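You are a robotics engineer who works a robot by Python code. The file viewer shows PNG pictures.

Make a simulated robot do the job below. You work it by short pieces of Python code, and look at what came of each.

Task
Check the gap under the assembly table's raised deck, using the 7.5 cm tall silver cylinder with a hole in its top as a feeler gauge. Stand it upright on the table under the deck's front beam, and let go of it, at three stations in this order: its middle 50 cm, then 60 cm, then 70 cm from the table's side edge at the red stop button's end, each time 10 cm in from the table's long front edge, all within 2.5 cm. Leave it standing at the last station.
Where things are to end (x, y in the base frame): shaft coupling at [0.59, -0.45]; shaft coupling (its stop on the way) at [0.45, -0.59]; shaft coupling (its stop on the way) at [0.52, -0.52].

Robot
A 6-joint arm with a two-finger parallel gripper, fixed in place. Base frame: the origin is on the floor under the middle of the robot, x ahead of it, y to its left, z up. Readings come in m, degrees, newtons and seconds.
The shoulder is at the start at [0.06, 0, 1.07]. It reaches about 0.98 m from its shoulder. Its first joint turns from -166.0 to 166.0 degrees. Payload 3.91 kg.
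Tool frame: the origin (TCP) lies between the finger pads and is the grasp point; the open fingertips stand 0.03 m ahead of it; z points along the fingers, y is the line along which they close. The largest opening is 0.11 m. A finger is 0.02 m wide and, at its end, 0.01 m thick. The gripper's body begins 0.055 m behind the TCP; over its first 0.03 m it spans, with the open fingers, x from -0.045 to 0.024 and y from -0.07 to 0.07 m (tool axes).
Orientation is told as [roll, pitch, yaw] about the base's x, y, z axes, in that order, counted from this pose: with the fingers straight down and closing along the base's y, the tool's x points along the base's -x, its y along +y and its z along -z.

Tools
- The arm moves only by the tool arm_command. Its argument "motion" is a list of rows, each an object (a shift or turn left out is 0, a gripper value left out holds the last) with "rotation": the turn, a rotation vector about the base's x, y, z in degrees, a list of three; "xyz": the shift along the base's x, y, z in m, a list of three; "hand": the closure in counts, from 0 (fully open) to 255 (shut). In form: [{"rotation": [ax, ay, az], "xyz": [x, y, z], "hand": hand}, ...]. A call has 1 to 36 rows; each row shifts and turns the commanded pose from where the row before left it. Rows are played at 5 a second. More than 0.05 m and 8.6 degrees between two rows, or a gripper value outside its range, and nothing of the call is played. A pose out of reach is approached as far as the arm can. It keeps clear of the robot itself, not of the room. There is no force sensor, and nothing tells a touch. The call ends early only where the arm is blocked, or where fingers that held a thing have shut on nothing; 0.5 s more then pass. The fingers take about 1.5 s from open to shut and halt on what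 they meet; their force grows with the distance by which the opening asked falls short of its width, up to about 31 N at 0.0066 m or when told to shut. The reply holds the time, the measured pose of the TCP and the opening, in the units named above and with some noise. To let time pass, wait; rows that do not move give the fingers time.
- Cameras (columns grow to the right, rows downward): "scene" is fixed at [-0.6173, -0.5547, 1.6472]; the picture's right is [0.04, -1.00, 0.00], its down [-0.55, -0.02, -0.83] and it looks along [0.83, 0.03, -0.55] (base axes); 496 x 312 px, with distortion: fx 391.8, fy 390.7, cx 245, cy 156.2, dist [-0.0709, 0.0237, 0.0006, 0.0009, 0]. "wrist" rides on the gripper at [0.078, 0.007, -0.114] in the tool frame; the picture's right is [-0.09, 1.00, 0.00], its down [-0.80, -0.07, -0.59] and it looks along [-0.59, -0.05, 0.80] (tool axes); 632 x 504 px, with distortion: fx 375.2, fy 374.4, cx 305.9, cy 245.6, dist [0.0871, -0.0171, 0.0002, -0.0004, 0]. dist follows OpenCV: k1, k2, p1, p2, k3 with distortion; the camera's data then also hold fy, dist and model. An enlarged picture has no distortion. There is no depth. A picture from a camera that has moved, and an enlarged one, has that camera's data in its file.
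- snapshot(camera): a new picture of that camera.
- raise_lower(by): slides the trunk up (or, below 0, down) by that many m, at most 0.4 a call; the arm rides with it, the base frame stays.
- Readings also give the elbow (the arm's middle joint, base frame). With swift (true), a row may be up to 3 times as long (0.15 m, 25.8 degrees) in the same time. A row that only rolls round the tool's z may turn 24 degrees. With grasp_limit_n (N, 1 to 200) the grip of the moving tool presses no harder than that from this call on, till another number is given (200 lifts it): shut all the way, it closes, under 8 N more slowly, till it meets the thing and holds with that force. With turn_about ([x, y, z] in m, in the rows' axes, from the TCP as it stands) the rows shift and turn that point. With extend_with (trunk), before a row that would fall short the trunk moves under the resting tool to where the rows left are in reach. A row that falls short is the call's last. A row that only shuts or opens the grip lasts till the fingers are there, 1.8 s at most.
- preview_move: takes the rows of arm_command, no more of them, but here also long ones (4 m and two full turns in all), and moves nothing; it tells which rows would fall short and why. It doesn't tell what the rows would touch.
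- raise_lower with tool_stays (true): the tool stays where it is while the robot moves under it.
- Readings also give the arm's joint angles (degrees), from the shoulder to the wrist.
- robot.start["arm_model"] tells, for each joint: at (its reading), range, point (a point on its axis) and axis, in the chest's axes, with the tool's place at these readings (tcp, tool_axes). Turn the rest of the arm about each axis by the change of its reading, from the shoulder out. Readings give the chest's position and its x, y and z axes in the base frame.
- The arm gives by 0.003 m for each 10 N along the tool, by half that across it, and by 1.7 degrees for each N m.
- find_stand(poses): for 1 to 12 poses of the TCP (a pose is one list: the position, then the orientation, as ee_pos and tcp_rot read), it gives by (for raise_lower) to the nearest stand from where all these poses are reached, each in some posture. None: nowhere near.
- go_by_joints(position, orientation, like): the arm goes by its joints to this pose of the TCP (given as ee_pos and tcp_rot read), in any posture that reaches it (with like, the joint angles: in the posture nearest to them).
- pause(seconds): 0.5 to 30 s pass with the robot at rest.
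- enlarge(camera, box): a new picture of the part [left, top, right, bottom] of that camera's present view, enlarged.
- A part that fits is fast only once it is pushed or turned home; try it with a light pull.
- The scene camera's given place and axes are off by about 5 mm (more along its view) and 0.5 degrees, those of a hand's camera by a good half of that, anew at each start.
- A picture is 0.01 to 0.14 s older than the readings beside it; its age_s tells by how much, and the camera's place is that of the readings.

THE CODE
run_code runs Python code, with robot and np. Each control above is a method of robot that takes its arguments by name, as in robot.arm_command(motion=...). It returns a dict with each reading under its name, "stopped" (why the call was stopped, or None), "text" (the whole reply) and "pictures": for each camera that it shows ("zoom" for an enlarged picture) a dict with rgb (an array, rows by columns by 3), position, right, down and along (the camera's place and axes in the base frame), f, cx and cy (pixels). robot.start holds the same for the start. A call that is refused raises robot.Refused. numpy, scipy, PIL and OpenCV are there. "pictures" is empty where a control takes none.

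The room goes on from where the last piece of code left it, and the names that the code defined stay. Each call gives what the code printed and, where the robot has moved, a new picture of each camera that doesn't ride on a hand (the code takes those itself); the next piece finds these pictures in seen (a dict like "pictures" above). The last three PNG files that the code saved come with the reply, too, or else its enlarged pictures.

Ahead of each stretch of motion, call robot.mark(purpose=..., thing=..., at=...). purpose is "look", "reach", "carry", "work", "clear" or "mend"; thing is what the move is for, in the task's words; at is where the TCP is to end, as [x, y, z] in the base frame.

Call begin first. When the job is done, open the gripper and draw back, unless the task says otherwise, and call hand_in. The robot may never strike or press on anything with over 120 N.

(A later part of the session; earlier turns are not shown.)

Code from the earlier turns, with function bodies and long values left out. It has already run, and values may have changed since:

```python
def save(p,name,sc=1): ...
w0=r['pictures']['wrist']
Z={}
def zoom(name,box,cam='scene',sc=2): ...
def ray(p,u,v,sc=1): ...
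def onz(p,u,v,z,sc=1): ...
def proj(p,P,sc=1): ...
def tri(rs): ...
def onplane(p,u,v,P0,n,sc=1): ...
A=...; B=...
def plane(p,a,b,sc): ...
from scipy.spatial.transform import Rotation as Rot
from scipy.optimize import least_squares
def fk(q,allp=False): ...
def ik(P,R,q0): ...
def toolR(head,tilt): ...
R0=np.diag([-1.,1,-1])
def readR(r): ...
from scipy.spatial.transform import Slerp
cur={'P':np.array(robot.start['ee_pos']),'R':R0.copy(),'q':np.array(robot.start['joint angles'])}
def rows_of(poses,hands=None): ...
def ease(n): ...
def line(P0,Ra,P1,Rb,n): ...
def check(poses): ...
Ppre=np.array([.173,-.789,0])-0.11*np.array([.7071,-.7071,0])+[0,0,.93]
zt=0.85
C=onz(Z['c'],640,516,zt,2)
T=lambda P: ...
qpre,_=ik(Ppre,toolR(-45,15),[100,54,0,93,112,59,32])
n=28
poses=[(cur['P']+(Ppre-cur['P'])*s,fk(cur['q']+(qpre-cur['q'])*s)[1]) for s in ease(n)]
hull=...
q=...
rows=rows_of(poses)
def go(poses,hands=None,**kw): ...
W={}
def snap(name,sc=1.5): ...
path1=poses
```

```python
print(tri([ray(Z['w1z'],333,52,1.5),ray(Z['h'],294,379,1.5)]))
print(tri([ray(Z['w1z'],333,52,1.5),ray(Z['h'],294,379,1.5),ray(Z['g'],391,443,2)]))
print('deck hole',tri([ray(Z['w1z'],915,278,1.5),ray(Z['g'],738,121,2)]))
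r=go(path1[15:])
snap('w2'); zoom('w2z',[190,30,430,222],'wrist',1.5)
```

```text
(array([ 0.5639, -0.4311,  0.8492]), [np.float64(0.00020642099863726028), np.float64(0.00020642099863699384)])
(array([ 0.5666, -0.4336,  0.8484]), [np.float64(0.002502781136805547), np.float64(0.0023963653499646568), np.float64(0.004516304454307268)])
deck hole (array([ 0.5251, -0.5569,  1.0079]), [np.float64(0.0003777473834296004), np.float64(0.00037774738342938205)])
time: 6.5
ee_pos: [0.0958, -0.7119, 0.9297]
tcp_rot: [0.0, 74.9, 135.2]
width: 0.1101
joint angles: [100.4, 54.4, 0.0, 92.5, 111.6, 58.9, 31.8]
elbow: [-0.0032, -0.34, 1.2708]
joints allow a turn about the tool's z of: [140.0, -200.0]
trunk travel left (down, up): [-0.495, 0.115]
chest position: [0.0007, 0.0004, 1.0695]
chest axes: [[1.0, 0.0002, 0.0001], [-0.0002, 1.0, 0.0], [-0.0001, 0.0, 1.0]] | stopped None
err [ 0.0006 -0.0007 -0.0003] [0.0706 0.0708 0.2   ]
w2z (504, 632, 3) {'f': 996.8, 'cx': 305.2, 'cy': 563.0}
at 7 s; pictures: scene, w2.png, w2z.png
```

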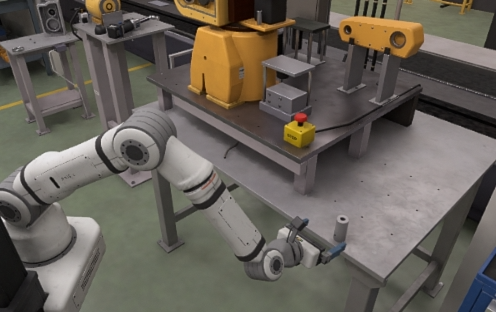

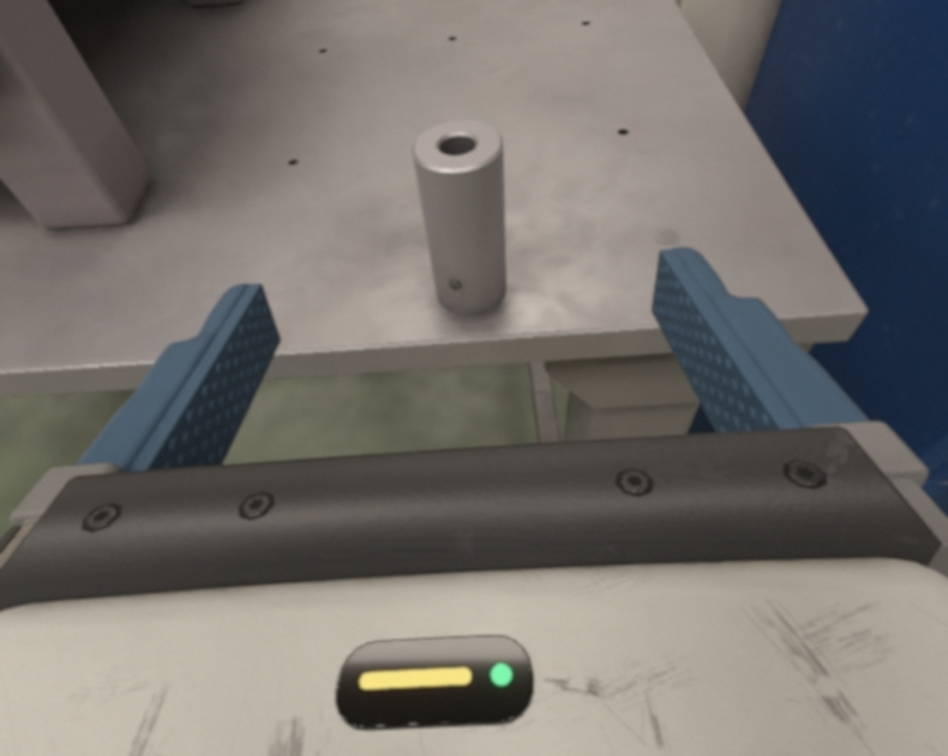

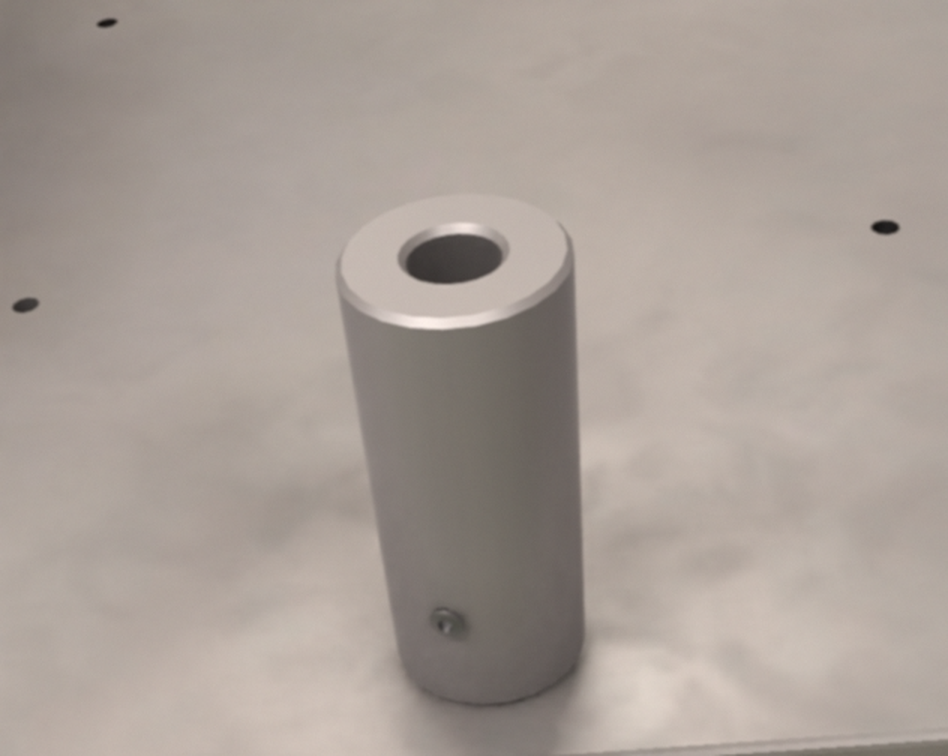

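```python
print('top',tri([ray(Z['w2z'],454,254,1.5),ray(Z['e'],497,209,2)]))
print('screw',tri([ray(Z['w2z'],445,623,1.5),ray(Z['e'],374,451,2)]))
print('h1',tri([ray(Z['w2z'],885,227,1.5),ray(Z['c'],683,241,2)]))
print('h2',tri([ray(Z['w2z'],25,305,1.5),ray(Z['c'],335,38,2)]))
print('corner',tri([ray(W['w2'],867,309,1.5),ray(Z['c'],640,516,2)]))
zoom('w2r',[380,60,620,252],'wrist',1.5); zoom('w2l',[0,70,240,262],'wrist',1.5); zoom('s2',[255,200,375,276])
```

```text
top (array([ 0.176 , -0.7909,  0.9193]), [np.float64(0.0023659180052314896), np.float64(0.002365918005231538)])
screw (array([ 0.1657, -0.7725,  0.8674]), [np.float64(0.002948752741876389), np.float64(0.0029487527418763783)])
h1 (array([ 0.1933, -0.9429,  0.8481]), [np.float64(0.002782021076132897), np.float64(0.002782021076132956)])
h2 (array([ 0.3511, -0.808 ,  0.8363]), [np.float64(0.0015042626998449276), np.float64(0.0015042626998446964)])
corner (array([ 0.0344, -0.8807,  0.8488]), [np.float64(0.0019002547439586303), np.float64(0.001900254743958924)])
w2r (504, 632, 3) {'f': 1004.7, 'cx': -182.5, 'cy': 487.1}
w2l (504, 632, 3) {'f': 1001.6, 'cx': 791.8, 'cy': 460.5}
s2 (312, 496, 3) {'f': 1570.6, 'cx': -36.0, 'cy': -176.2}
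at 7 s; pictures: w2r.png, w2l.png, s2.png
```

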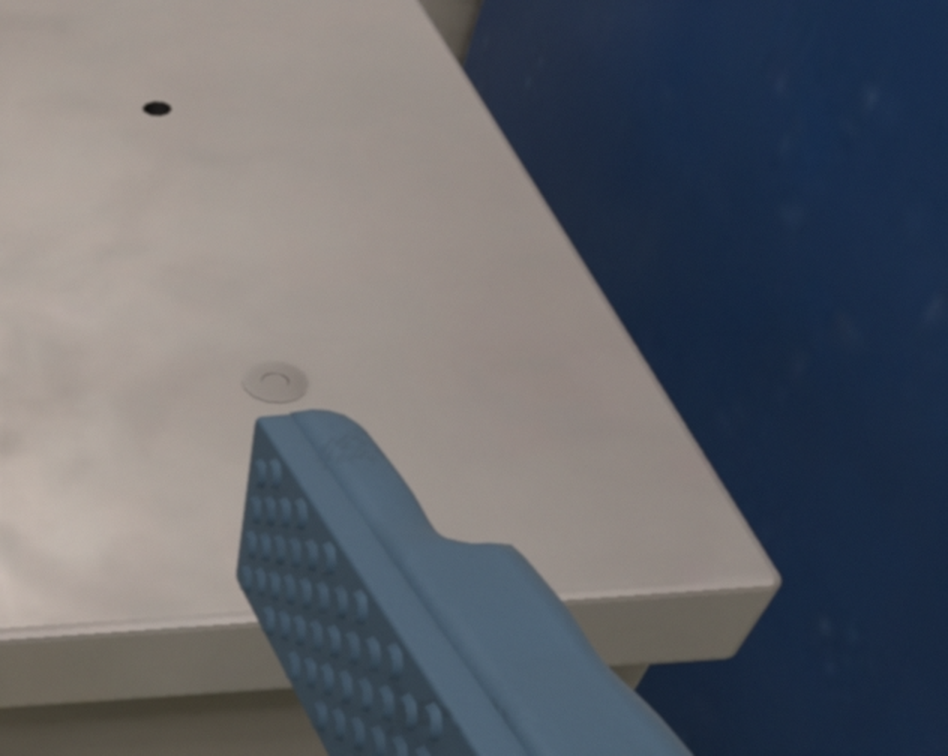

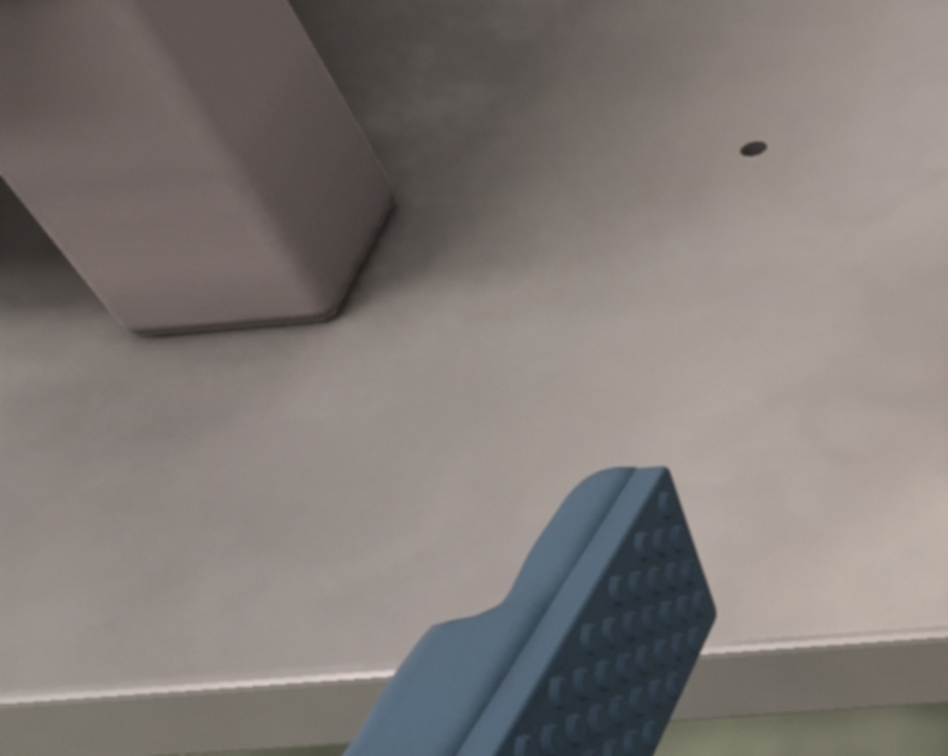

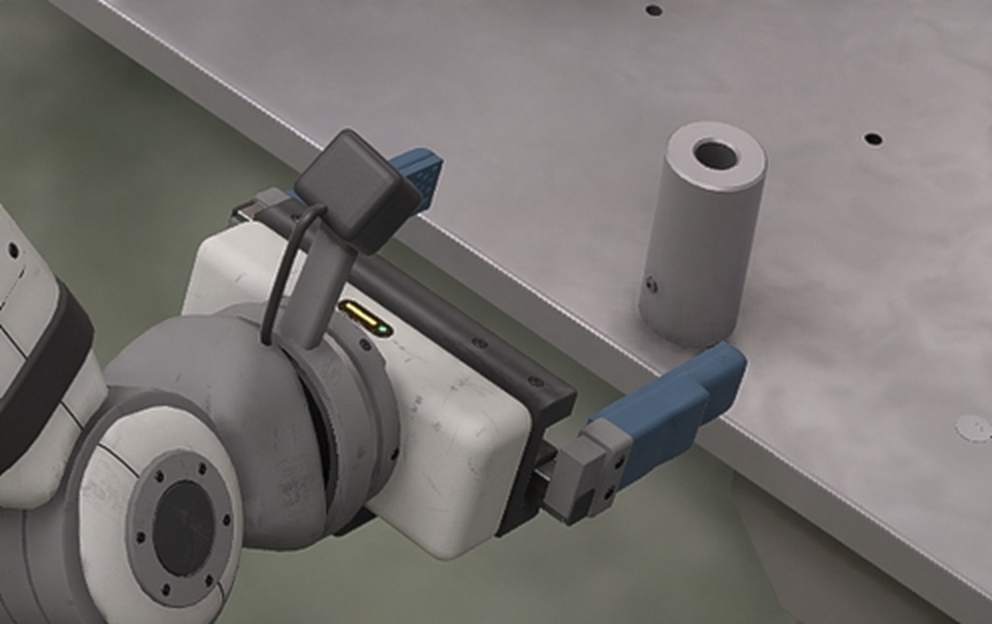

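```python
Z['w0']=w0; Z['w2']=W['w2']; Z['w1']=W['w1']
SC={k:2 for k in 'a b c d e f g i j k s2'.split()}; SC.update(w0=1)
scenes=set('a b c d e f g i j k s2'.split())
r2=cur['r']; P2=np.array(r2['ee_pos']); R2=readR(r2)
init=dict(sc=np.zeros(6),wc=np.zeros(6),tab=[.035,-.88,.848,45.],cyl=[.163,.031],h1=[.07,.15],h2=[.27,.17],h3=[.19,.15],disc=[.07,.05],cab=[.687,.055],dh=[.58,.11],beam=[.076,.092],deck=[.075,.151],tip=[.01,.055,.03,-.01],scr=[.166,.015,.02],f1=[.28,.33],f2=[.17,.33],f3=[.06,.33],foot=[.8587,-.0635,.01])
keys=list(init); 
def unpack(x):
    d={};i=0
    for k in keys: n=len(init[k]);d[k]=x[i:i+n];i+=n
    return d
def fix(p,o):
    Rc=np.c_[p['right'],p['down'],p['along']]; Rn=Rc@Rot.from_rotvec(np.radians(o[3:])).as_matrix()
    q=dict(p);q.update(position=p['position']+Rc@o[:3],right=Rn[:,0],down=Rn[:,1],along=Rn[:,2]);return q
def frame(d):
    th=np.radians(d['tab'][3]);return np.array(d['tab'][:3]),np.array([np.cos(th),np.sin(th),0]),np.array([np.sin(th),-np.cos(th),0])
extra=[]
def res(x,show=False):
    d=unpack(x);C,A,B=frame(d);Wp=lambda a,b,z=0:C+a*A+b*B+[0,0,z];out=[]
    cam=lambda k:fix(Z[k],d['sc'] if k in scenes else d['wc'])
    def pt(k,P,u,v,s=1):
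        sc=SC.get(k,1.5);e=(proj(cam(k),P,sc)-[u,v])/sc/Z[k]['f']/(.0007 if k in scenes else .002)/s;out.extend(e)
        if show:print(k,u,v,e.round(1))
    def ln(k,P,D,uvs,s=1):
        for u,v in uvs:
            o,dd=ray(cam(k),u,v,SC.get(k,1.5));n=np.cross(P-o,D);n/=np.linalg.norm(n);e=dd@n/(.0007 if k in scenes else .002)/s;out.append(e)
            if show:print(' line',k,u,v,round(e,1))
    pt('c',Wp(0,0),640,516);pt('w2r',Wp(0,0),782,580)
    t=Wp(*d['cyl'],.075);pt('e',t,497,209);pt('w2z',t,454,253);pt('s2',t,716,153)
    t=Wp(*d['scr']);pt('e',t,374,451);pt('w2z',t,445,623)
    t=Wp(*d['h1']);pt('c',t,683,241);pt('w2z',t,885,227)
    t=Wp(*d['h2']);pt('c',t,335,38);pt('w2z',t,25,305)
    t=Wp(*d['disc']);pt('c',t,576,352);pt('w2r',t,275,382)
    t=Wp(*d['f2']);pt('c',t,660,3);pt('w2',t,452,38)
    t=Wp(*d['f3']);pt('c',t,839,96);pt('w2',t,586,23)
    t=Wp(*d['cab'],.004);pt('g',t,391,443);pt('h',t,294,379);pt('w1z',t,333,52)
    t=Wp(*d['dh'],d['deck'][1]);pt('g',t,738,121);pt('w1z',t,915,278)
    ln('g',C,A,[(0,333),(436,623)]);ln('c',C,A,[(0,86)]);ln('a',C,A,[(45,187)]);ln('h',C,A,[(0,63),(890,596)]);ln('w1z',C,A,[(211,0),(134,755)]);ln('w2l',C,A,[(0,701),(947,636)])
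    ln('c',C,B,[(990,150)]);ln('w2r',C,B,[(420,0)])
    t=Wp(0,*d['beam']);ln('g',t,A,[(70,0),(991,531)]);ln('h',t,A,[(0,500),(183,582)]);ln('w1z',t,A,[(604,0),(572,500)]);ln('f',t,A,[(0,121)])
    t=Wp(0,*d['deck']);ln('g',t,A,[(330,0),(991,356)]);ln('h',t,A,[(0,708),(38,722)]);ln('w1z',t,A,[(843,0),(811,735)])
    tx,ty,tz,tl=d['tip'];F=lambda x,y:P2+R2@[x,y,tz]
    pt('w2r',F(tx,ty),257,418);pt('w2r',F(tl,ty),237,577);pt('w2l',F(tx,-ty),667,466);pt('w2l',F(tl,-ty),717,614)
    pt('s2',F(tx,-ty),443,160,2);pt('s2',F(tx,ty),722,340,2)
    out.extend((d['tip']-[.01,.055,.03,-.01])/[.001,.0005,.002,.001])
    out.extend(d['sc']/[.005,.005,.01,.5,.5,.5]);out.extend(d['wc']/[.003,.003,.005,.3,.3,.3])
    for f in extra: f(d,Wp,pt,ln,A,B)
    out.extend((x-x0)*.01)
    return np.array(out)
x0=np.concatenate([np.array(init[k],float) for k in keys])
sol=least_squares(res,x0,loss='soft_l1',x_scale='jac');D=unpack(sol.x);sd=unpack(np.sqrt(np.diag(np.linalg.inv(sol.jac.T@sol.jac))))
for k in keys:print(k,D[k],sd[k])
_=res(sol.x,True)
C,A,B=frame(D);zt=C[2];Wp=lambda a,b,z=0:C+a*A+b*B+[0,0,z]
print('cyl',Wp(*D['cyl']),'stations',[Wp(a,.1) for a in(.5,.6,.7)])
c1=fix(Z['w1z'],D['wc'])
print([T(onz(c1,u,v,zt+.004,1.5))[:2] for u,v in[(333,52),(365,31),(400,23),(440,30),(480,55),(520,52),(560,58),(595,85)]])
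c2=fix(Z['w2z'],D['wc']);print('base front',T(onz(c2,492,704,zt,1.5)),'dia',np.linalg.norm(onz(c2,336,272,zt+.074,1.5)-onz(c2,575,252,zt+.074,1.5)))
```

```text
sc [ 0.0001 -0.0001 -0.0087 -0.1322 -0.2443  0.0072] [0.0036 0.0032 0.003  0.1387 0.1596 0.1593]
wc [ 0.0005 -0.0015 -0.0025 -0.1674 -0.2479  0.136 ] [0.0004 0.0009 0.0018 0.1306 0.107  0.1163]
tab [ 0.0322 -0.8797  0.8484 44.8937] [0.0012 0.0019 0.0018 0.1632]
cyl [0.1631 0.031 ] [0.0011 0.001 ]
h1 [0.0694 0.155 ] [0.0008 0.0013]
h2 [0.2696 0.1553] [0.0013 0.0012]
h3 [0.19 0.15] [100. 100.]
disc [0.0661 0.058 ] [0.0007 0.0008]
cab [0.6908 0.0546] [0.0018 0.0009]
dh [0.5722 0.1073] [0.0024 0.0027]
beam [0.0657 0.1011] [0.0048 0.0039]
deck [0.0624 0.1643] [0.0023 0.0017]
tip [ 0.0089  0.0551  0.0269 -0.0101] [0.0008 0.0004 0.0016 0.0008]
scr [0.1697 0.014  0.0207] [0.0012 0.0022 0.0021]
f1 [0.28 0.33] [100. 100.]
f2 [0.1697 0.3057] [0.0011 0.002 ]
f3 [0.0692 0.3054] [0.0009 0.002 ]
foot [ 0.8587 -0.0635  0.01  ] [100. 100. 100.]
c 640 516 [-0.3 -1.3]
w2r 782 580 [0.7 0. ]
e 497 209 [0.2 0. ]
w2z 454 253 [-0.4  0.2]
s2 716 153 [0.4 0.4]
e 374 451 [-0.   0.1]
w2z 445 623 [-0.  -0.1]
c 683 241 [0.1 0.6]
w2z 885 227 [-0.4 -0.2]
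c 335 38 [0.1 0.1]
w2z 25 305 [-0.1  0. ]
c 576 352 [-0.   0.3]
w2r 275 382 [-0.1 -0.1]
c 660 3 [ 0.2 -0. ]
w2 452 38 [-0.1  0.2]
c 839 96 [0.1 0.3]
w2 586 23 [-0.3 -0. ]
g 391 443 [-0.4 -0.1]
h 294 379 [ 0.3 -0.3]
w1z 333 52 [0.5 0.4]
g 738 121 [-0.1 -1. ]
w1z 915 278 [-0.4  0.2]
 line g 0 333 -0.6
 line g 436 623 0.1
 line c 0 86 -0.5
 line a 45 187 0.2
 line h 0 63 0.3
 line h 890 596 0.4
 line w1z 211 0 -1.0
 line w1z 134 755 0.8
 line w2l 0 701 0.5
 line w2l 947 636 -0.5
 line c 990 150 0.2
 line w2r 420 0 -0.2
 line g 70 0 0.6
 line g 991 531 0.2
 line h 0 500 0.1
 line h 183 582 -0.6
 line w1z 604 0 -0.5
 line w1z 572 500 0.7
 line f 0 121 -0.5
 line g 330 0 0.3
 line g 991 356 0.4
 line h 0 708 -0.2
 line h 38 722 -0.5
 line w1z 843 0 -0.6
 line w1z 811 735 0.3
w2r 257 418 [ 0.1 -0.3]
w2r 237 577 [0. 0.]
w2l 667 466 [ 0.2 -0. ]
w2l 717 614 [ 0.1 -0.1]
s2 443 160 [-0.  -0.1]
s2 722 340 [-0.4 -0.2]
cyl [ 0.1697 -0.7866  0.8484] stations [array([ 0.457 , -0.5976,  0.8484]), array([ 0.5279, -0.5271,  0.8484]), array([ 0.5987, -0.4565,  0.8484])]
[array([0.691 , 0.0541]), array([0.7064, 0.0693]), array([0.7183, 0.0876]), array([0.7263, 0.1105]), array([0.7274, 0.1358]), array([0.7404, 0.1613]), array([0.7504, 0.1889]), array([0.7498, 0.2158])]
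base front [0.1634 0.0148 0.    ] dia 0.0339258254277703
at 7 s; pictures: none, as the robot has not moved
```

```python
HG=0.042
Pg=Wp(*D['cyl'],HG)
robot.mark(purpose='reach',thing='silver cylinder (shaft coupling)',at=Pg.tolist())
poses=line(cur['P'],cur['R'],Pg,toolR(-45,15),8)
hands=[15,30,45,60,75,90,100,100]
r=go(poses+[poses[-1]],hands+[255])
snap('w3'); zoom('s3',[275,185,395,261])
```

```text
time: 9.4
ee_pos: [0.1699, -0.7876, 0.8902]
tcp_rot: [-1.1, 75.0, 134.0]
width: 0.031
joint angles: [92.7, 65.7, 0.0, 73.8, 114.5, 51.9, 37.9]
elbow: [0.0413, -0.3813, 1.2019]
joints allow a turn about the tool's z of: [130.0, -210.0]
trunk travel left (down, up): [-0.495, 0.115]
chest position: [0.0008, 0.0004, 1.0695]
chest axes: [[1.0, 0.0002, 0.0], [-0.0002, 1.0, 0.0], [0.0, 0.0, 1.0]] | stopped None
err [ 0.0002 -0.001  -0.0002] [ 0.1995 -0.2031  0.0625]
s3 (312, 496, 3) {'f': 1572.3, 'cx': -117.4, 'cy': -115.9}
at 9 s; pictures: scene, w3.png, s3.png
```

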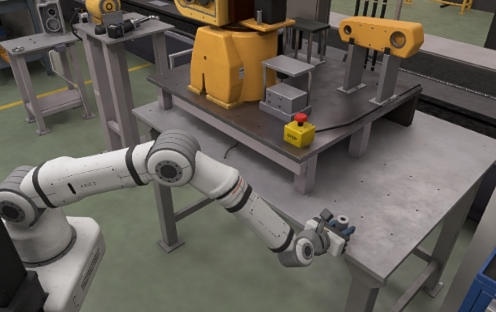

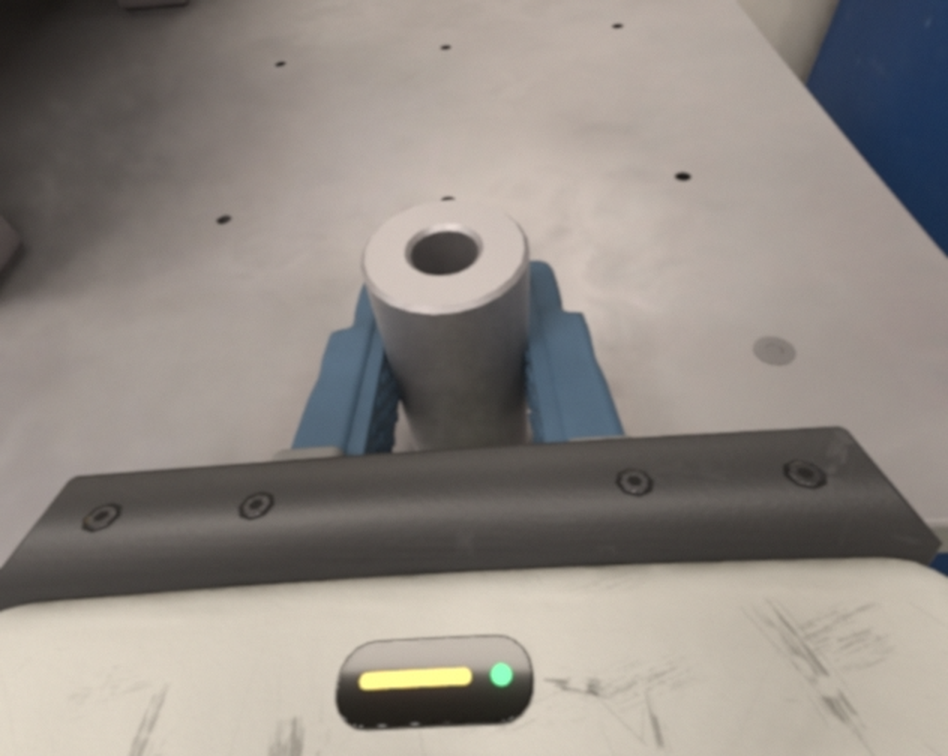

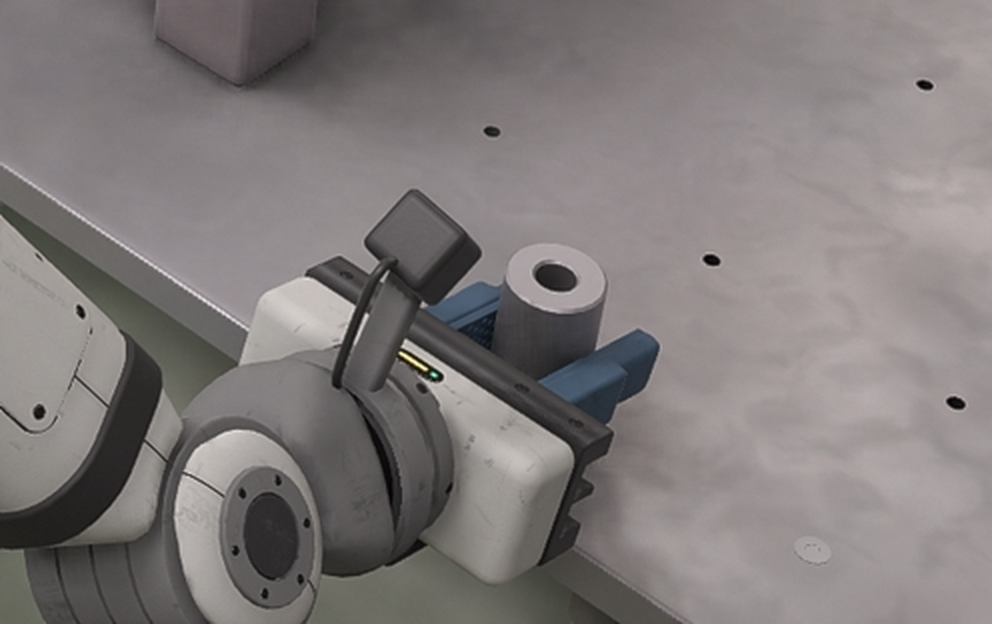

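```python
from scipy.interpolate import PchipInterpolator
def curve(keys_,n):
    K=np.array(keys_,float); s=np.r_[0,np.cumsum(np.linalg.norm(np.diff(K[:,:3],axis=0),axis=1))];s/=s[-1]
    f=PchipInterpolator(s,K); return [(Wp(k[0],k[1],HG+k[2]),toolR(k[3],15)) for k in f(np.minimum(ease(n),1))]
a0,b0=D['cyl']
robot.mark(purpose='carry',thing='silver cylinder (shaft coupling) to the 50 cm station',at=Wp(.5,.098,HG).tolist())
poses=curve([(a0,b0,0,-45),(a0+.002,b0,.009,-45),(a0+.04,.025,.02,-45),(.36,.012,.02,-41),(.47,.013,.012,-38.5),(.497,.028,.008,-38)],16)
check(poses)
r=go(poses)
snap('w4'); zoom('s4',[205,125,325,201])
```

```text
[ 0.1709 -0.7854  0.8988] [ 93.  64.   0.  75. 115.  52.  38.] 
[ 0.1778 -0.7762  0.9059] [ 92.  63.   0.  78. 116.  52.  36.] 
[ 0.1941 -0.7537  0.9104] [ 91.  60.   0.  84. 120.  52.  32.] 
[ 0.2092 -0.7345  0.9104] [ 89.  58.   0.  89. 123.  53.  29.] 
[ 0.2247 -0.7151  0.9104] [ 88.  56.   0.  93. 125.  54.  26.] 
[ 0.2404 -0.6957  0.9104] [ 86.  55.   0.  96. 127.  55.  23.] 
[ 0.2566 -0.6765  0.9104] [ 85.  54.   0. 100. 129.  56.  21.] 
[ 0.2732 -0.6578  0.9104] [ 83.  52.   0. 103. 131.  57.  19.] 
[ 0.2903 -0.6396  0.9104] [ 81.  51.   0. 106. 133.  58.  17.] 
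[ 0.308  -0.622   0.9101] [ 79.  51.   0. 108. 136.  59.  15.] 
[ 0.326  -0.6041  0.9087] [ 77.  50.   0. 110. 138.  60.  13.] 
[ 0.3441 -0.5864  0.9067] [ 74.  50.   0. 112. 141.  61.  12.] 
[ 0.3617 -0.5693  0.9042] [ 72.  49.   0. 114. 143.  61.  10.] 
[ 0.3791 -0.554   0.9017] [ 69.  49.   0. 116. 146.  62.   9.] 
[ 0.3955 -0.55    0.8995] [ 67.  50.   0. 115. 148.  62.   8.] 
[ 0.4041 -0.5488  0.8984] [ 66.  50.   0. 114. 149.  61.   8.] 
time: 13.1
ee_pos: [0.4065, -0.5485, 0.8977]
tcp_rot: [0.1, 74.9, 141.9]
width: 0.031
joint angles: [65.8, 50.2, 0.0, 114.3, 149.3, 61.4, 8.1]
elbow: [0.1974, -0.3001, 1.2981]
joints allow a turn about the tool's z of: [160.0, -180.0]
trunk travel left (down, up): [-0.495, 0.115]
chest position: [0.0008, 0.0003, 1.0695]
chest axes: [[1.0, 0.0001, 0.0], [-0.0001, 1.0, 0.0001], [0.0, -0.0001, 1.0]] | stopped None
err [ 0.0024  0.0003 -0.0007] [ 0.0412  0.0948 -0.1966]
s4 (312, 496, 3) {'f': 1596.3, 'cx': 166.1, 'cy': 127.7}
at 13 s; pictures: scene, w4.png, s4.png
```

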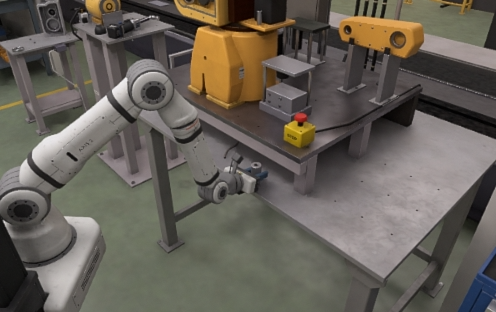

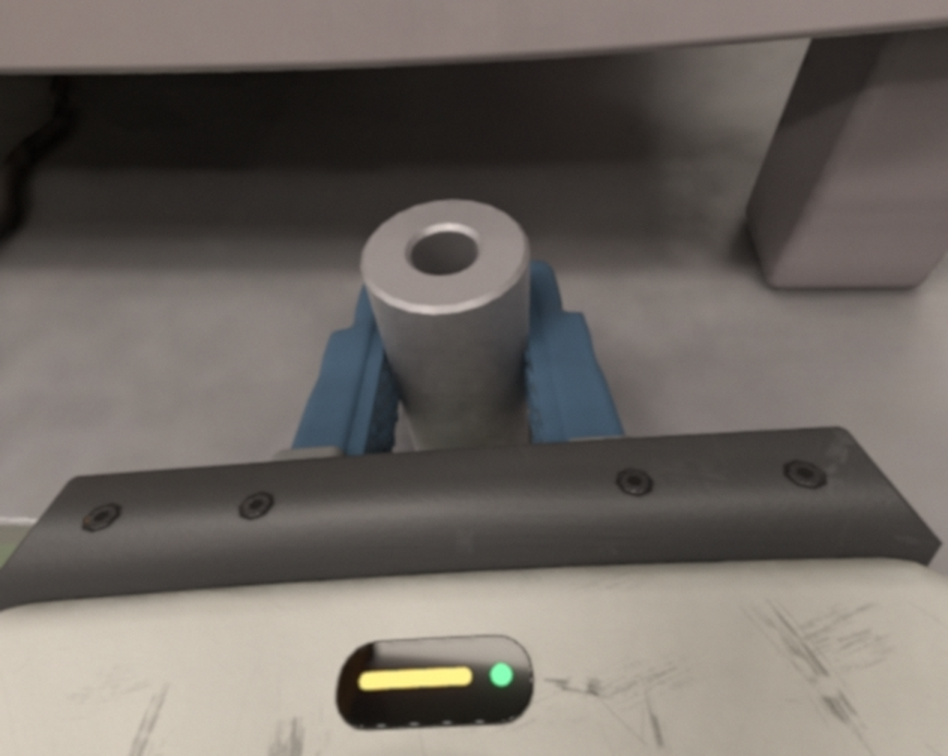

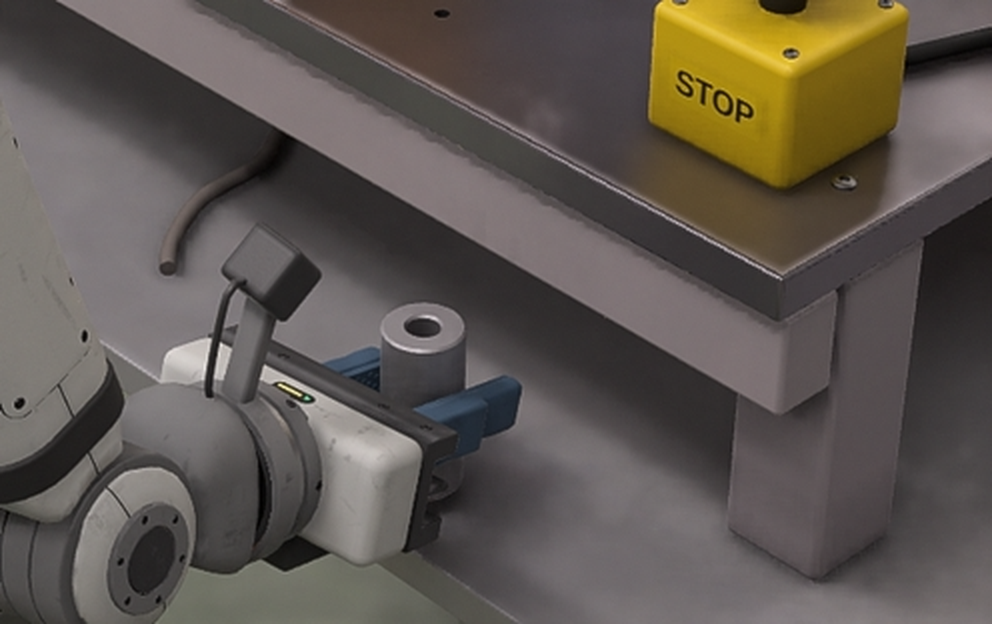

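```python
Z['w3']=W['w3'];Z['w4']=W['w4']
def ex(d,Wp,pt,ln,A,B):
    ln('w4',Wp(0,*d['beam']),A,[(50,75),(474,62),(800,38)])
    ln('w4',Wp(0,0),A,[(20,520)])
    pt('w3',Wp(*d['h1']),683,176);pt('w3',Wp(*d['h2']),223,219);pt('w3',Wp(*d['disc']),774,351);pt('w3',Wp(*d['f2']),445,47);pt('w3',Wp(*d['f3']),617,25)
extra[:]=[ex]
sol=least_squares(res,sol.x,loss='soft_l1',x_scale='jac');D2=unpack(sol.x);sd=unpack(np.sqrt(np.diag(np.linalg.inv(sol.jac.T@sol.jac))))
for k in ['tab','cyl','cab','beam','deck']:print(k,D2[k],sd[k])
print(sol.cost)
print('held top',T(tri([ray(fix(W['w4'],D2['wc']),444,250,1.5),ray(fix(Z['s4'],D2['sc']),422,326,2)])[0]))
```

```text
tab [ 0.032  -0.8794  0.8486 44.8765] [0.001  0.0016 0.0017 0.0904]
cyl [0.1631 0.0309] [0.0011 0.0009]
cab [0.6907 0.0546] [0.0017 0.0009]
beam [0.0657 0.1011] [0.0021 0.0014]
deck [0.0618 0.1646] [0.002  0.0013]
12.746176250651594
held top [0.5016 0.0295 0.0812]
at 13 s; pictures: none, as the robot has not moved
```

```python
poses=curve([(.497,.028,.008,-38),(.5,.06,.008,-38),(.5,.092,.007,-38),(.5,.098,.004,-38)],6)
poses+=[(Wp(.5,.098,HG+.0015),toolR(-38,15)),(Wp(.5,.098,HG-.0005),toolR(-38,15))]
r=go(poses); print(T(np.array(r['ee_pos'])))
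assert r['stopped'] is None and abs(r['ee_pos'][2]-.8902)<.002
robot.mark(purpose='clear',thing='let go of the silver cylinder at the 50 cm station',at=cur['P'].tolist())
r=go([poses[-1]]*5,[100]+[None]*4)
snap('w5'); zoom('s5',[205,125,325,201])
```

```text
time: 14.9
ee_pos: [0.4549, -0.5972, 0.8892]
tcp_rot: [0.0, 75.0, 141.9]
width: 0.031
joint angles: [63.2, 55.1, 0.0, 101.4, 149.7, 54.2, 12.0]
elbow: [0.2191, -0.3105, 1.2676]
joints allow a turn about the tool's z of: [160.0, -180.0]
trunk travel left (down, up): [-0.495, 0.115]
chest position: [0.0009, 0.0004, 1.0695]
chest axes: [[1.0, 0.0001, -0.0001], [-0.0001, 1.0, 0.0], [0.0001, 0.0, 1.0]] | stopped None
err [-0.0007 -0.001  -0.0007] [-0.  -0.  -0.1]
[0.4988 0.0982 0.0408]
time: 16.7
ee_pos: [0.4561, -0.5984, 0.8886]
tcp_rot: [0.0, 75.0, 141.9]
width: 0.067
joint angles: [63.2, 55.3, 0.0, 101.3, 149.7, 54.2, 11.9]
elbow: [0.2168, -0.3135, 1.2676]
joints allow a turn about the tool's z of: [160.0, -180.0]
trunk travel left (down, up): [-0.495, 0.115]
chest position: [0.0009, 0.0003, 1.0695]
chest axes: [[1.0, 0.0001, -0.0001], [-0.0001, 1.0, 0.0001], [0.0001, -0.0001, 1.0]] | stopped None
err [ 0.0005 -0.0022 -0.0013] [-0.  -0.  -0.1]
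s5 (312, 496, 3) {'f': 1596.3, 'cx': 166.1, 'cy': 127.7}
at 17 s; pictures: scene, w5.png, s5.png
```

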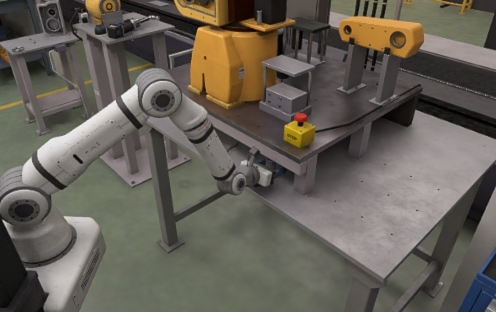

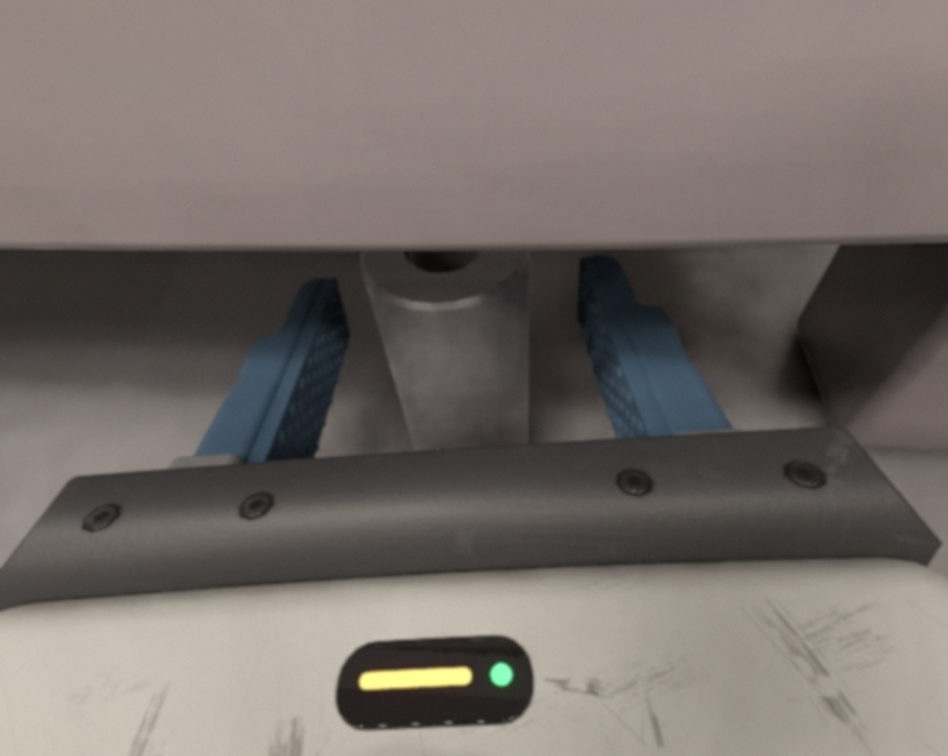

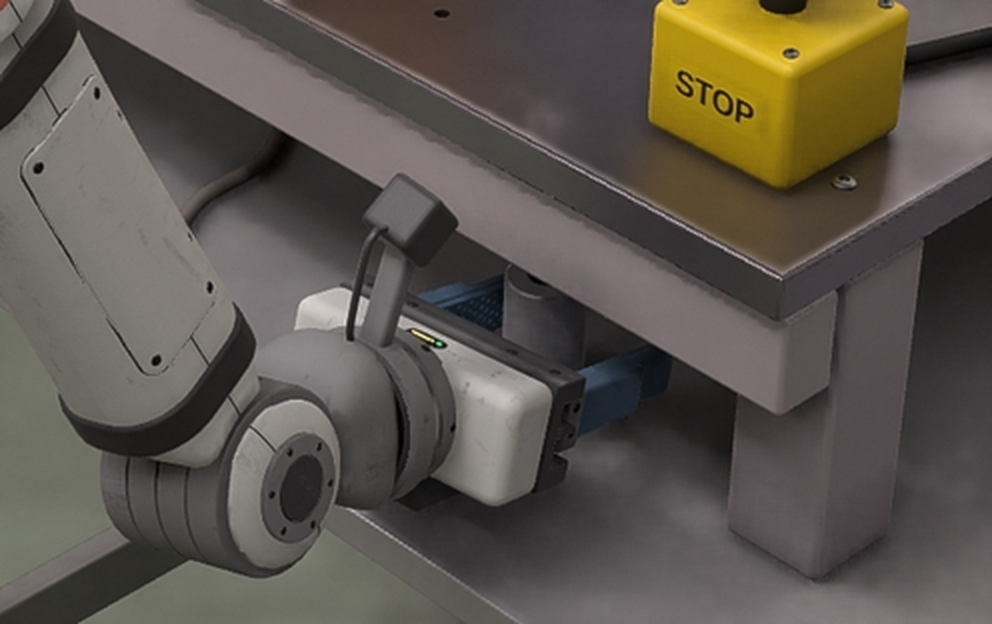

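```python
robot.pause(seconds=1.0)
robot.mark(purpose='reach',thing='silver cylinder (shaft coupling)',at=cur['P'].tolist())
r=go([(cur['P'],cur['R'])],[255]); zg=r['ee_pos'][2]
assert .028<r['width']<.035
robot.mark(purpose='carry',thing='silver cylinder (shaft coupling) to the 60 cm station',at=Wp(.6,.097,HG-.001).tolist())
def pose(a,b,z,h): return (Wp(a,b,HG+z),toolR(h,15))
poses=[pose(*k) for k in [(.5,.098,.004,-38),(.506,.098,.008,-37.7),(.525,.0975,.008,-36.8),(.55,.097,.008,-35.5),(.575,.097,.008,-34.3),(.594,.097,.007,-33.3),(.6,.097,.004,-33),(.6,.097,.001,-33),(.6,.097,-.001,-33)]]
r=go(poses); print(T(np.array(r['ee_pos'])),zg)
assert r['stopped'] is None and abs(r['ee_pos'][2]-zg)<.0015
robot.mark(purpose='clear',thing='let go of the silver cylinder at the 60 cm station',at=cur['P'].tolist())
r=go([poses[-1]]*5,[100]+[None]*4)
snap('w6'); zoom('s6',[190,115,310,191]); zoom('w6z',[0,130,240,322],'wrist',1.5)
```

```text
time: 18.9
ee_pos: [0.4562, -0.5986, 0.8891]
tcp_rot: [0.1, 75.0, 142.0]
width: 0.0313
joint angles: [63.2, 55.2, 0.0, 101.3, 149.7, 54.1, 12.0]
elbow: [0.2182, -0.3139, 1.2662]
joints allow a turn about the tool's z of: [160.0, -180.0]
trunk travel left (down, up): [-0.495, 0.115]
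chest position: [0.0009, 0.0003, 1.0695]
chest axes: [[1.0, 0.0001, -0.0001], [-0.0001, 1.0, 0.0], [0.0001, 0.0, 1.0]] | stopped None
err [ 0.0006 -0.0024 -0.0008] [-0.0204  0.0159 -0.0966]
time: 21.0
ee_pos: [0.5269, -0.526, 0.8891]
tcp_rot: [0.0, 74.9, 146.9]
width: 0.0313
joint angles: [54.2, 54.0, 0.0, 104.7, 155.0, 55.3, 9.1]
elbow: [0.263, -0.279, 1.2749]
joints allow a turn about the tool's z of: [160.0, -180.0]
trunk travel left (down, up): [-0.495, 0.115]
chest position: [0.0009, 0.0002, 1.0695]
chest axes: [[1.0, 0.0, -0.0001], [0.0, 1.0, 0.0002], [0.0001, -0.0002, 1.0]] | stopped None
err [ 0.0011 -0.0011 -0.0003] [ 0.0545  0.0838 -0.1   ]
[0.6001 0.0986 0.0407] 0.8891
time: 22.7
ee_pos: [0.5268, -0.5259, 0.8881]
tcp_rot: [0.0, 74.9, 147.0]
width: 0.0669
joint angles: [54.3, 54.0, 0.0, 104.9, 155.0, 55.5, 9.0]
elbow: [0.263, -0.279, 1.2749]
joints allow a turn about the tool's z of: [160.0, -180.0]
trunk travel left (down, up): [-0.495, 0.115]
chest position: [0.0009, 0.0003, 1.0695]
chest axes: [[1.0, 0.0, -0.0001], [0.0, 1.0, 0.0], [0.0001, 0.0, 1.0]] | stopped None
err [ 0.001  -0.001  -0.0013] [ 0.0545  0.0839 -0.    ]
s6 (312, 496, 3) {'f': 1598.1, 'cx': 227.4, 'cy': 168.8}
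w6z (504, 632, 3) {'f': 992.0, 'cx': 788.1, 'cy': 303.1}
at 23 s; pictures: scene, w6.png, s6.png, w6z.png
```

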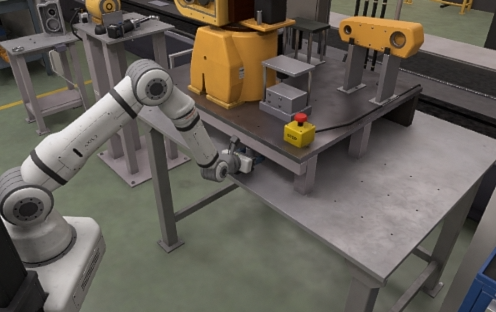

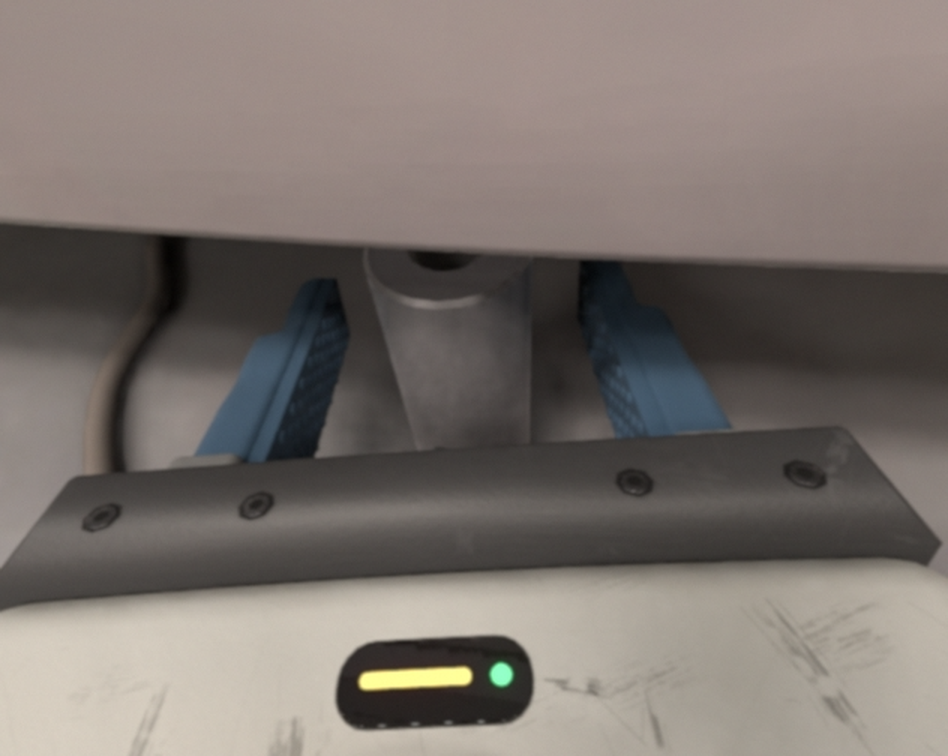

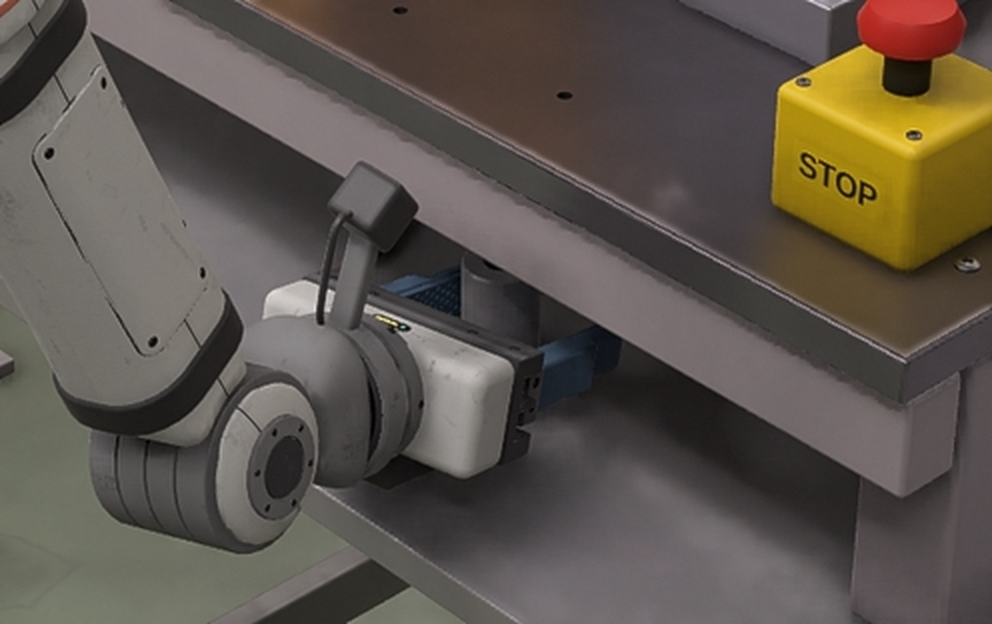

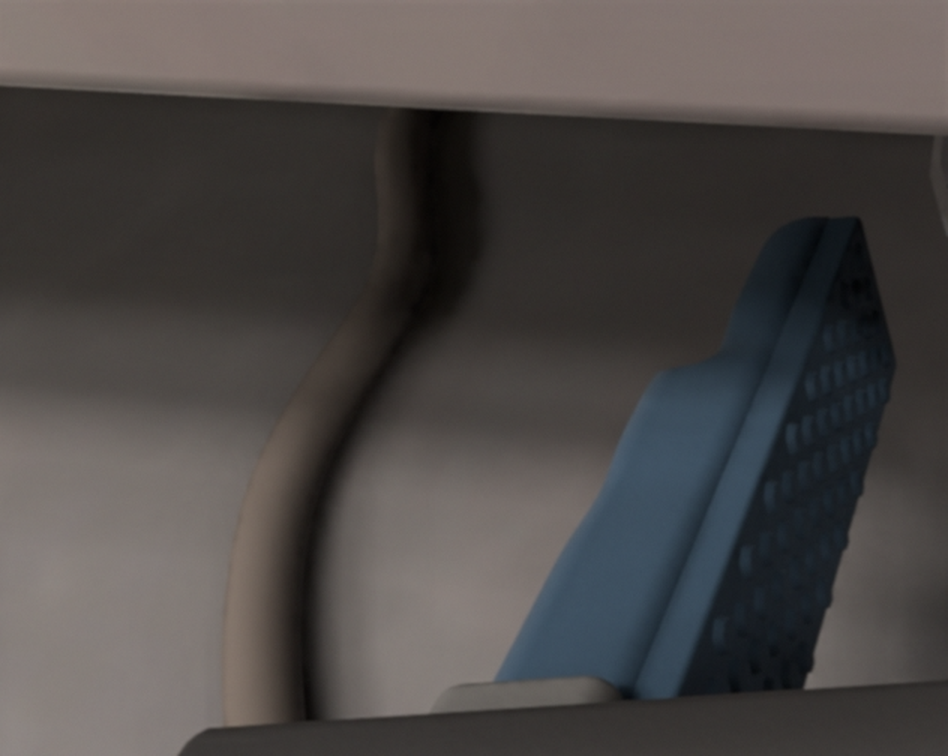

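```python
c6=fix(Z['w6z'],D2['wc'])
cab=np.array([[.6907,.0546]]+[T(onz(c6,u,v,zt+.004,1.5))[:2] for u,v in[(263,715),(264,600),(285,490),(320,410),(385,310),(405,230),(410,120)]]);print(cab)
print('width',np.linalg.norm(onz(c6,224,650,zt+.004,1.5)-onz(c6,302,650,zt+.004,1.5)))
dense=np.concatenate([np.linspace(cab[i],cab[i+1],20) for i in range(len(cab)-1)])
for a,b in[(.7,.1),(.694,.098),(.691,.098),(.689,.098)]:
    print(a,b,'gap',np.linalg.norm(dense-[a,b],axis=1).min()-.017-.0045,Wp(a,b),np.linalg.norm(Wp(a,b)[:2]-[.59,-.45]))
print('cyl now',T(onz(fix(W['w6'],D2['wc']),446,245,zt+.075,1.5)))
A3,B3=.691,.097
poses=[pose(*k) for k in [(.6,.097,.004,-33),(.606,.097,.008,-32.7),(.623,.097,.008,-31.8),(.646,.097,.008,-30.5),(.669,.097,.008,-29.3),(.686,.097,.007,-28.3),(A3,B3,.004,-28),(A3,B3,.001,-28),(A3,B3,-.0015,-28)]]
check(poses); print(robot.preview_move(motion=rows_of(poses))['text'])
```

```text
[[0.6907 0.0546]
 [0.7076 0.0701]
 [0.7169 0.0848]
 [0.724  0.101 ]
 [0.7269 0.1144]
 [0.7276 0.1332]
 [0.7334 0.1493]
 [0.7464 0.174 ]]
width 0.01006563666595879
0.7 0.1 gap 7.146559836281822e-05 [ 0.5987 -0.4565  0.8484] 0.010864429283664961
0.694 0.098 gap 0.004741633609948036 [ 0.593  -0.4593  0.8484] 0.00979611428147681
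0.691 0.098 gap 0.00740708845573503 [ 0.5909 -0.4614  0.8484] 0.011463974815489766
0.689 0.098 gap 0.00909887503899778 [ 0.5895 -0.4628  0.8484] 0.012847644178595637
cyl now [0.5997 0.097  0.075 ]
[ 0.5258 -0.5249  0.8944] [ 54.  53.   0. 105. 155.  55.   9.] 
[ 0.53   -0.5207  0.8984] [ 54.  53.   0. 106. 155.  55.   9.] 
[ 0.542  -0.5087  0.8984] [ 52.  53.   0. 106. 156.  55.   9.] 
[ 0.5583 -0.4925  0.8984] [ 50.  53.   0. 106. 157.  55.   9.] 
[ 0.5746 -0.4762  0.8984] [ 48.  53.   0. 106. 158.  55.   8.] 
[ 0.5867 -0.4642  0.8974] [ 46.  53.   0. 106. 158.  55.   8.] 
[ 0.5902 -0.4607  0.8944] [ 46.  53.   0. 106. 159.  55.   8.] 
[ 0.5902 -0.4607  0.8914] [ 46.  54.   0. 106. 159.  55.   8.] 
[ 0.5902 -0.4607  0.8889] [ 46.  54.   0. 105. 159.  56.   8.] 
every row is in reach
at 23 s; pictures: scene
```

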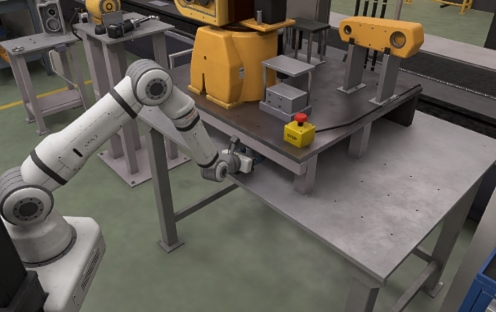

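```python
robot.pause(seconds=1.0)
robot.mark(purpose='reach',thing='silver cylinder (shaft coupling)',at=cur['P'].tolist())
r=go([(cur['P'],cur['R'])],[255]); zg=r['ee_pos'][2]
assert .028<r['width']<.035
robot.mark(purpose='carry',thing='silver cylinder (shaft coupling) to the 70 cm station',at=poses[-1][0].tolist())
r=go(poses); print(T(np.array(r['ee_pos'])),zg)
assert r['stopped'] is None and abs(r['ee_pos'][2]-zg)<.0015
hd=np.array([np.cos(np.radians(-28)),np.sin(np.radians(-28)),0]); Pe=cur['P'].copy()
back=[(Pe-hd*s*.17+[0,0,.04*s**1.5],cur['R']) for s in ease(9)]
robot.mark(purpose='clear',thing='let go of the silver cylinder at the 70 cm station and draw back',at=back[-1][0].tolist())
r=go([poses[-1]],[100])
check(back); print(robot.preview_move(motion=rows_of(back))['text'])
snap('w7'); zoom('s7',[175,105,295,181])
```

```text
time: 24.7
ee_pos: [0.527, -0.526, 0.8877]
tcp_rot: [-0.1, 74.9, 146.9]
width: 0.0311
joint angles: [54.2, 54.1, 0.0, 104.8, 155.0, 55.5, 9.0]
elbow: [0.263, -0.279, 1.2749]
joints allow a turn about the tool's z of: [160.0, -180.0]
trunk travel left (down, up): [-0.495, 0.115]
chest position: [0.0009, 0.0004, 1.0695]
chest axes: [[1.0, 0.0, -0.0001], [0.0, 1.0, 0.0], [0.0001, 0.0, 1.0]] | stopped None
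err [ 0.0012 -0.0011 -0.0017] [ 0.0763  0.0697 -0.0034]
time: 26.9
ee_pos: [0.5908, -0.4624, 0.8893]
tcp_rot: [0.3, 74.8, 151.9]
width: 0.0311
joint angles: [45.8, 54.0, 0.0, 105.2, 159.2, 55.1, 7.5]
elbow: [0.3005, -0.2456, 1.2758]
joints allow a turn about the tool's z of: [160.0, -180.0]
trunk travel left (down, up): [-0.495, 0.115]
chest position: [0.001, 0.0003, 1.0695]
chest axes: [[1.0, 0.0, -0.0002], [0.0, 1.0, 0.0001], [0.0002, -0.0001, 1.0]] | stopped None
err [ 0.0006 -0.0017  0.0004] [ 0.0251  0.2133 -0.3896]
[0.6902 0.0986 0.0409] 0.8877
Traceback (most recent call last):
  File "code19", line 8, in <module>
    assert r['stopped'] is None and abs(r['ee_pos'][2]-zg)<.0015
           ^^^^^^^^^^^^^^^^^^^^^^^^^^^^^^^^^^^^^^^^^^^^^^^^^^^^^
AssertionError
at 27 s; pictures: scene
```

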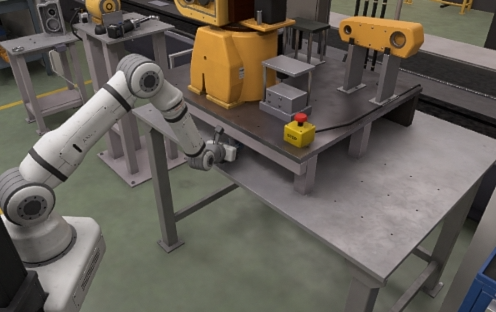

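```python
snap('w7'); zoom('s7',[185,115,275,172])
ps=[robot.snapshot(camera='wrist') for _ in range(5)]
print(ps[0]['text']); print(np.mean([p['pictures']['wrist']['position'] for p in ps],axis=0),W['w6']['position'],Z['w6z']['position'],W['w5']['position'])
```

```text
s7 (312, 496, 3) {'f': 2130.0, 'cx': 329.8, 'cy': 225.1}
taken
[ 0.5092 -0.4241  0.9929] [ 0.4476 -0.4819  0.9941] [ 0.4476 -0.4819  0.9941] [ 0.3815 -0.5466  0.9945]
at 27 s; pictures: w7.png, s7.png
```

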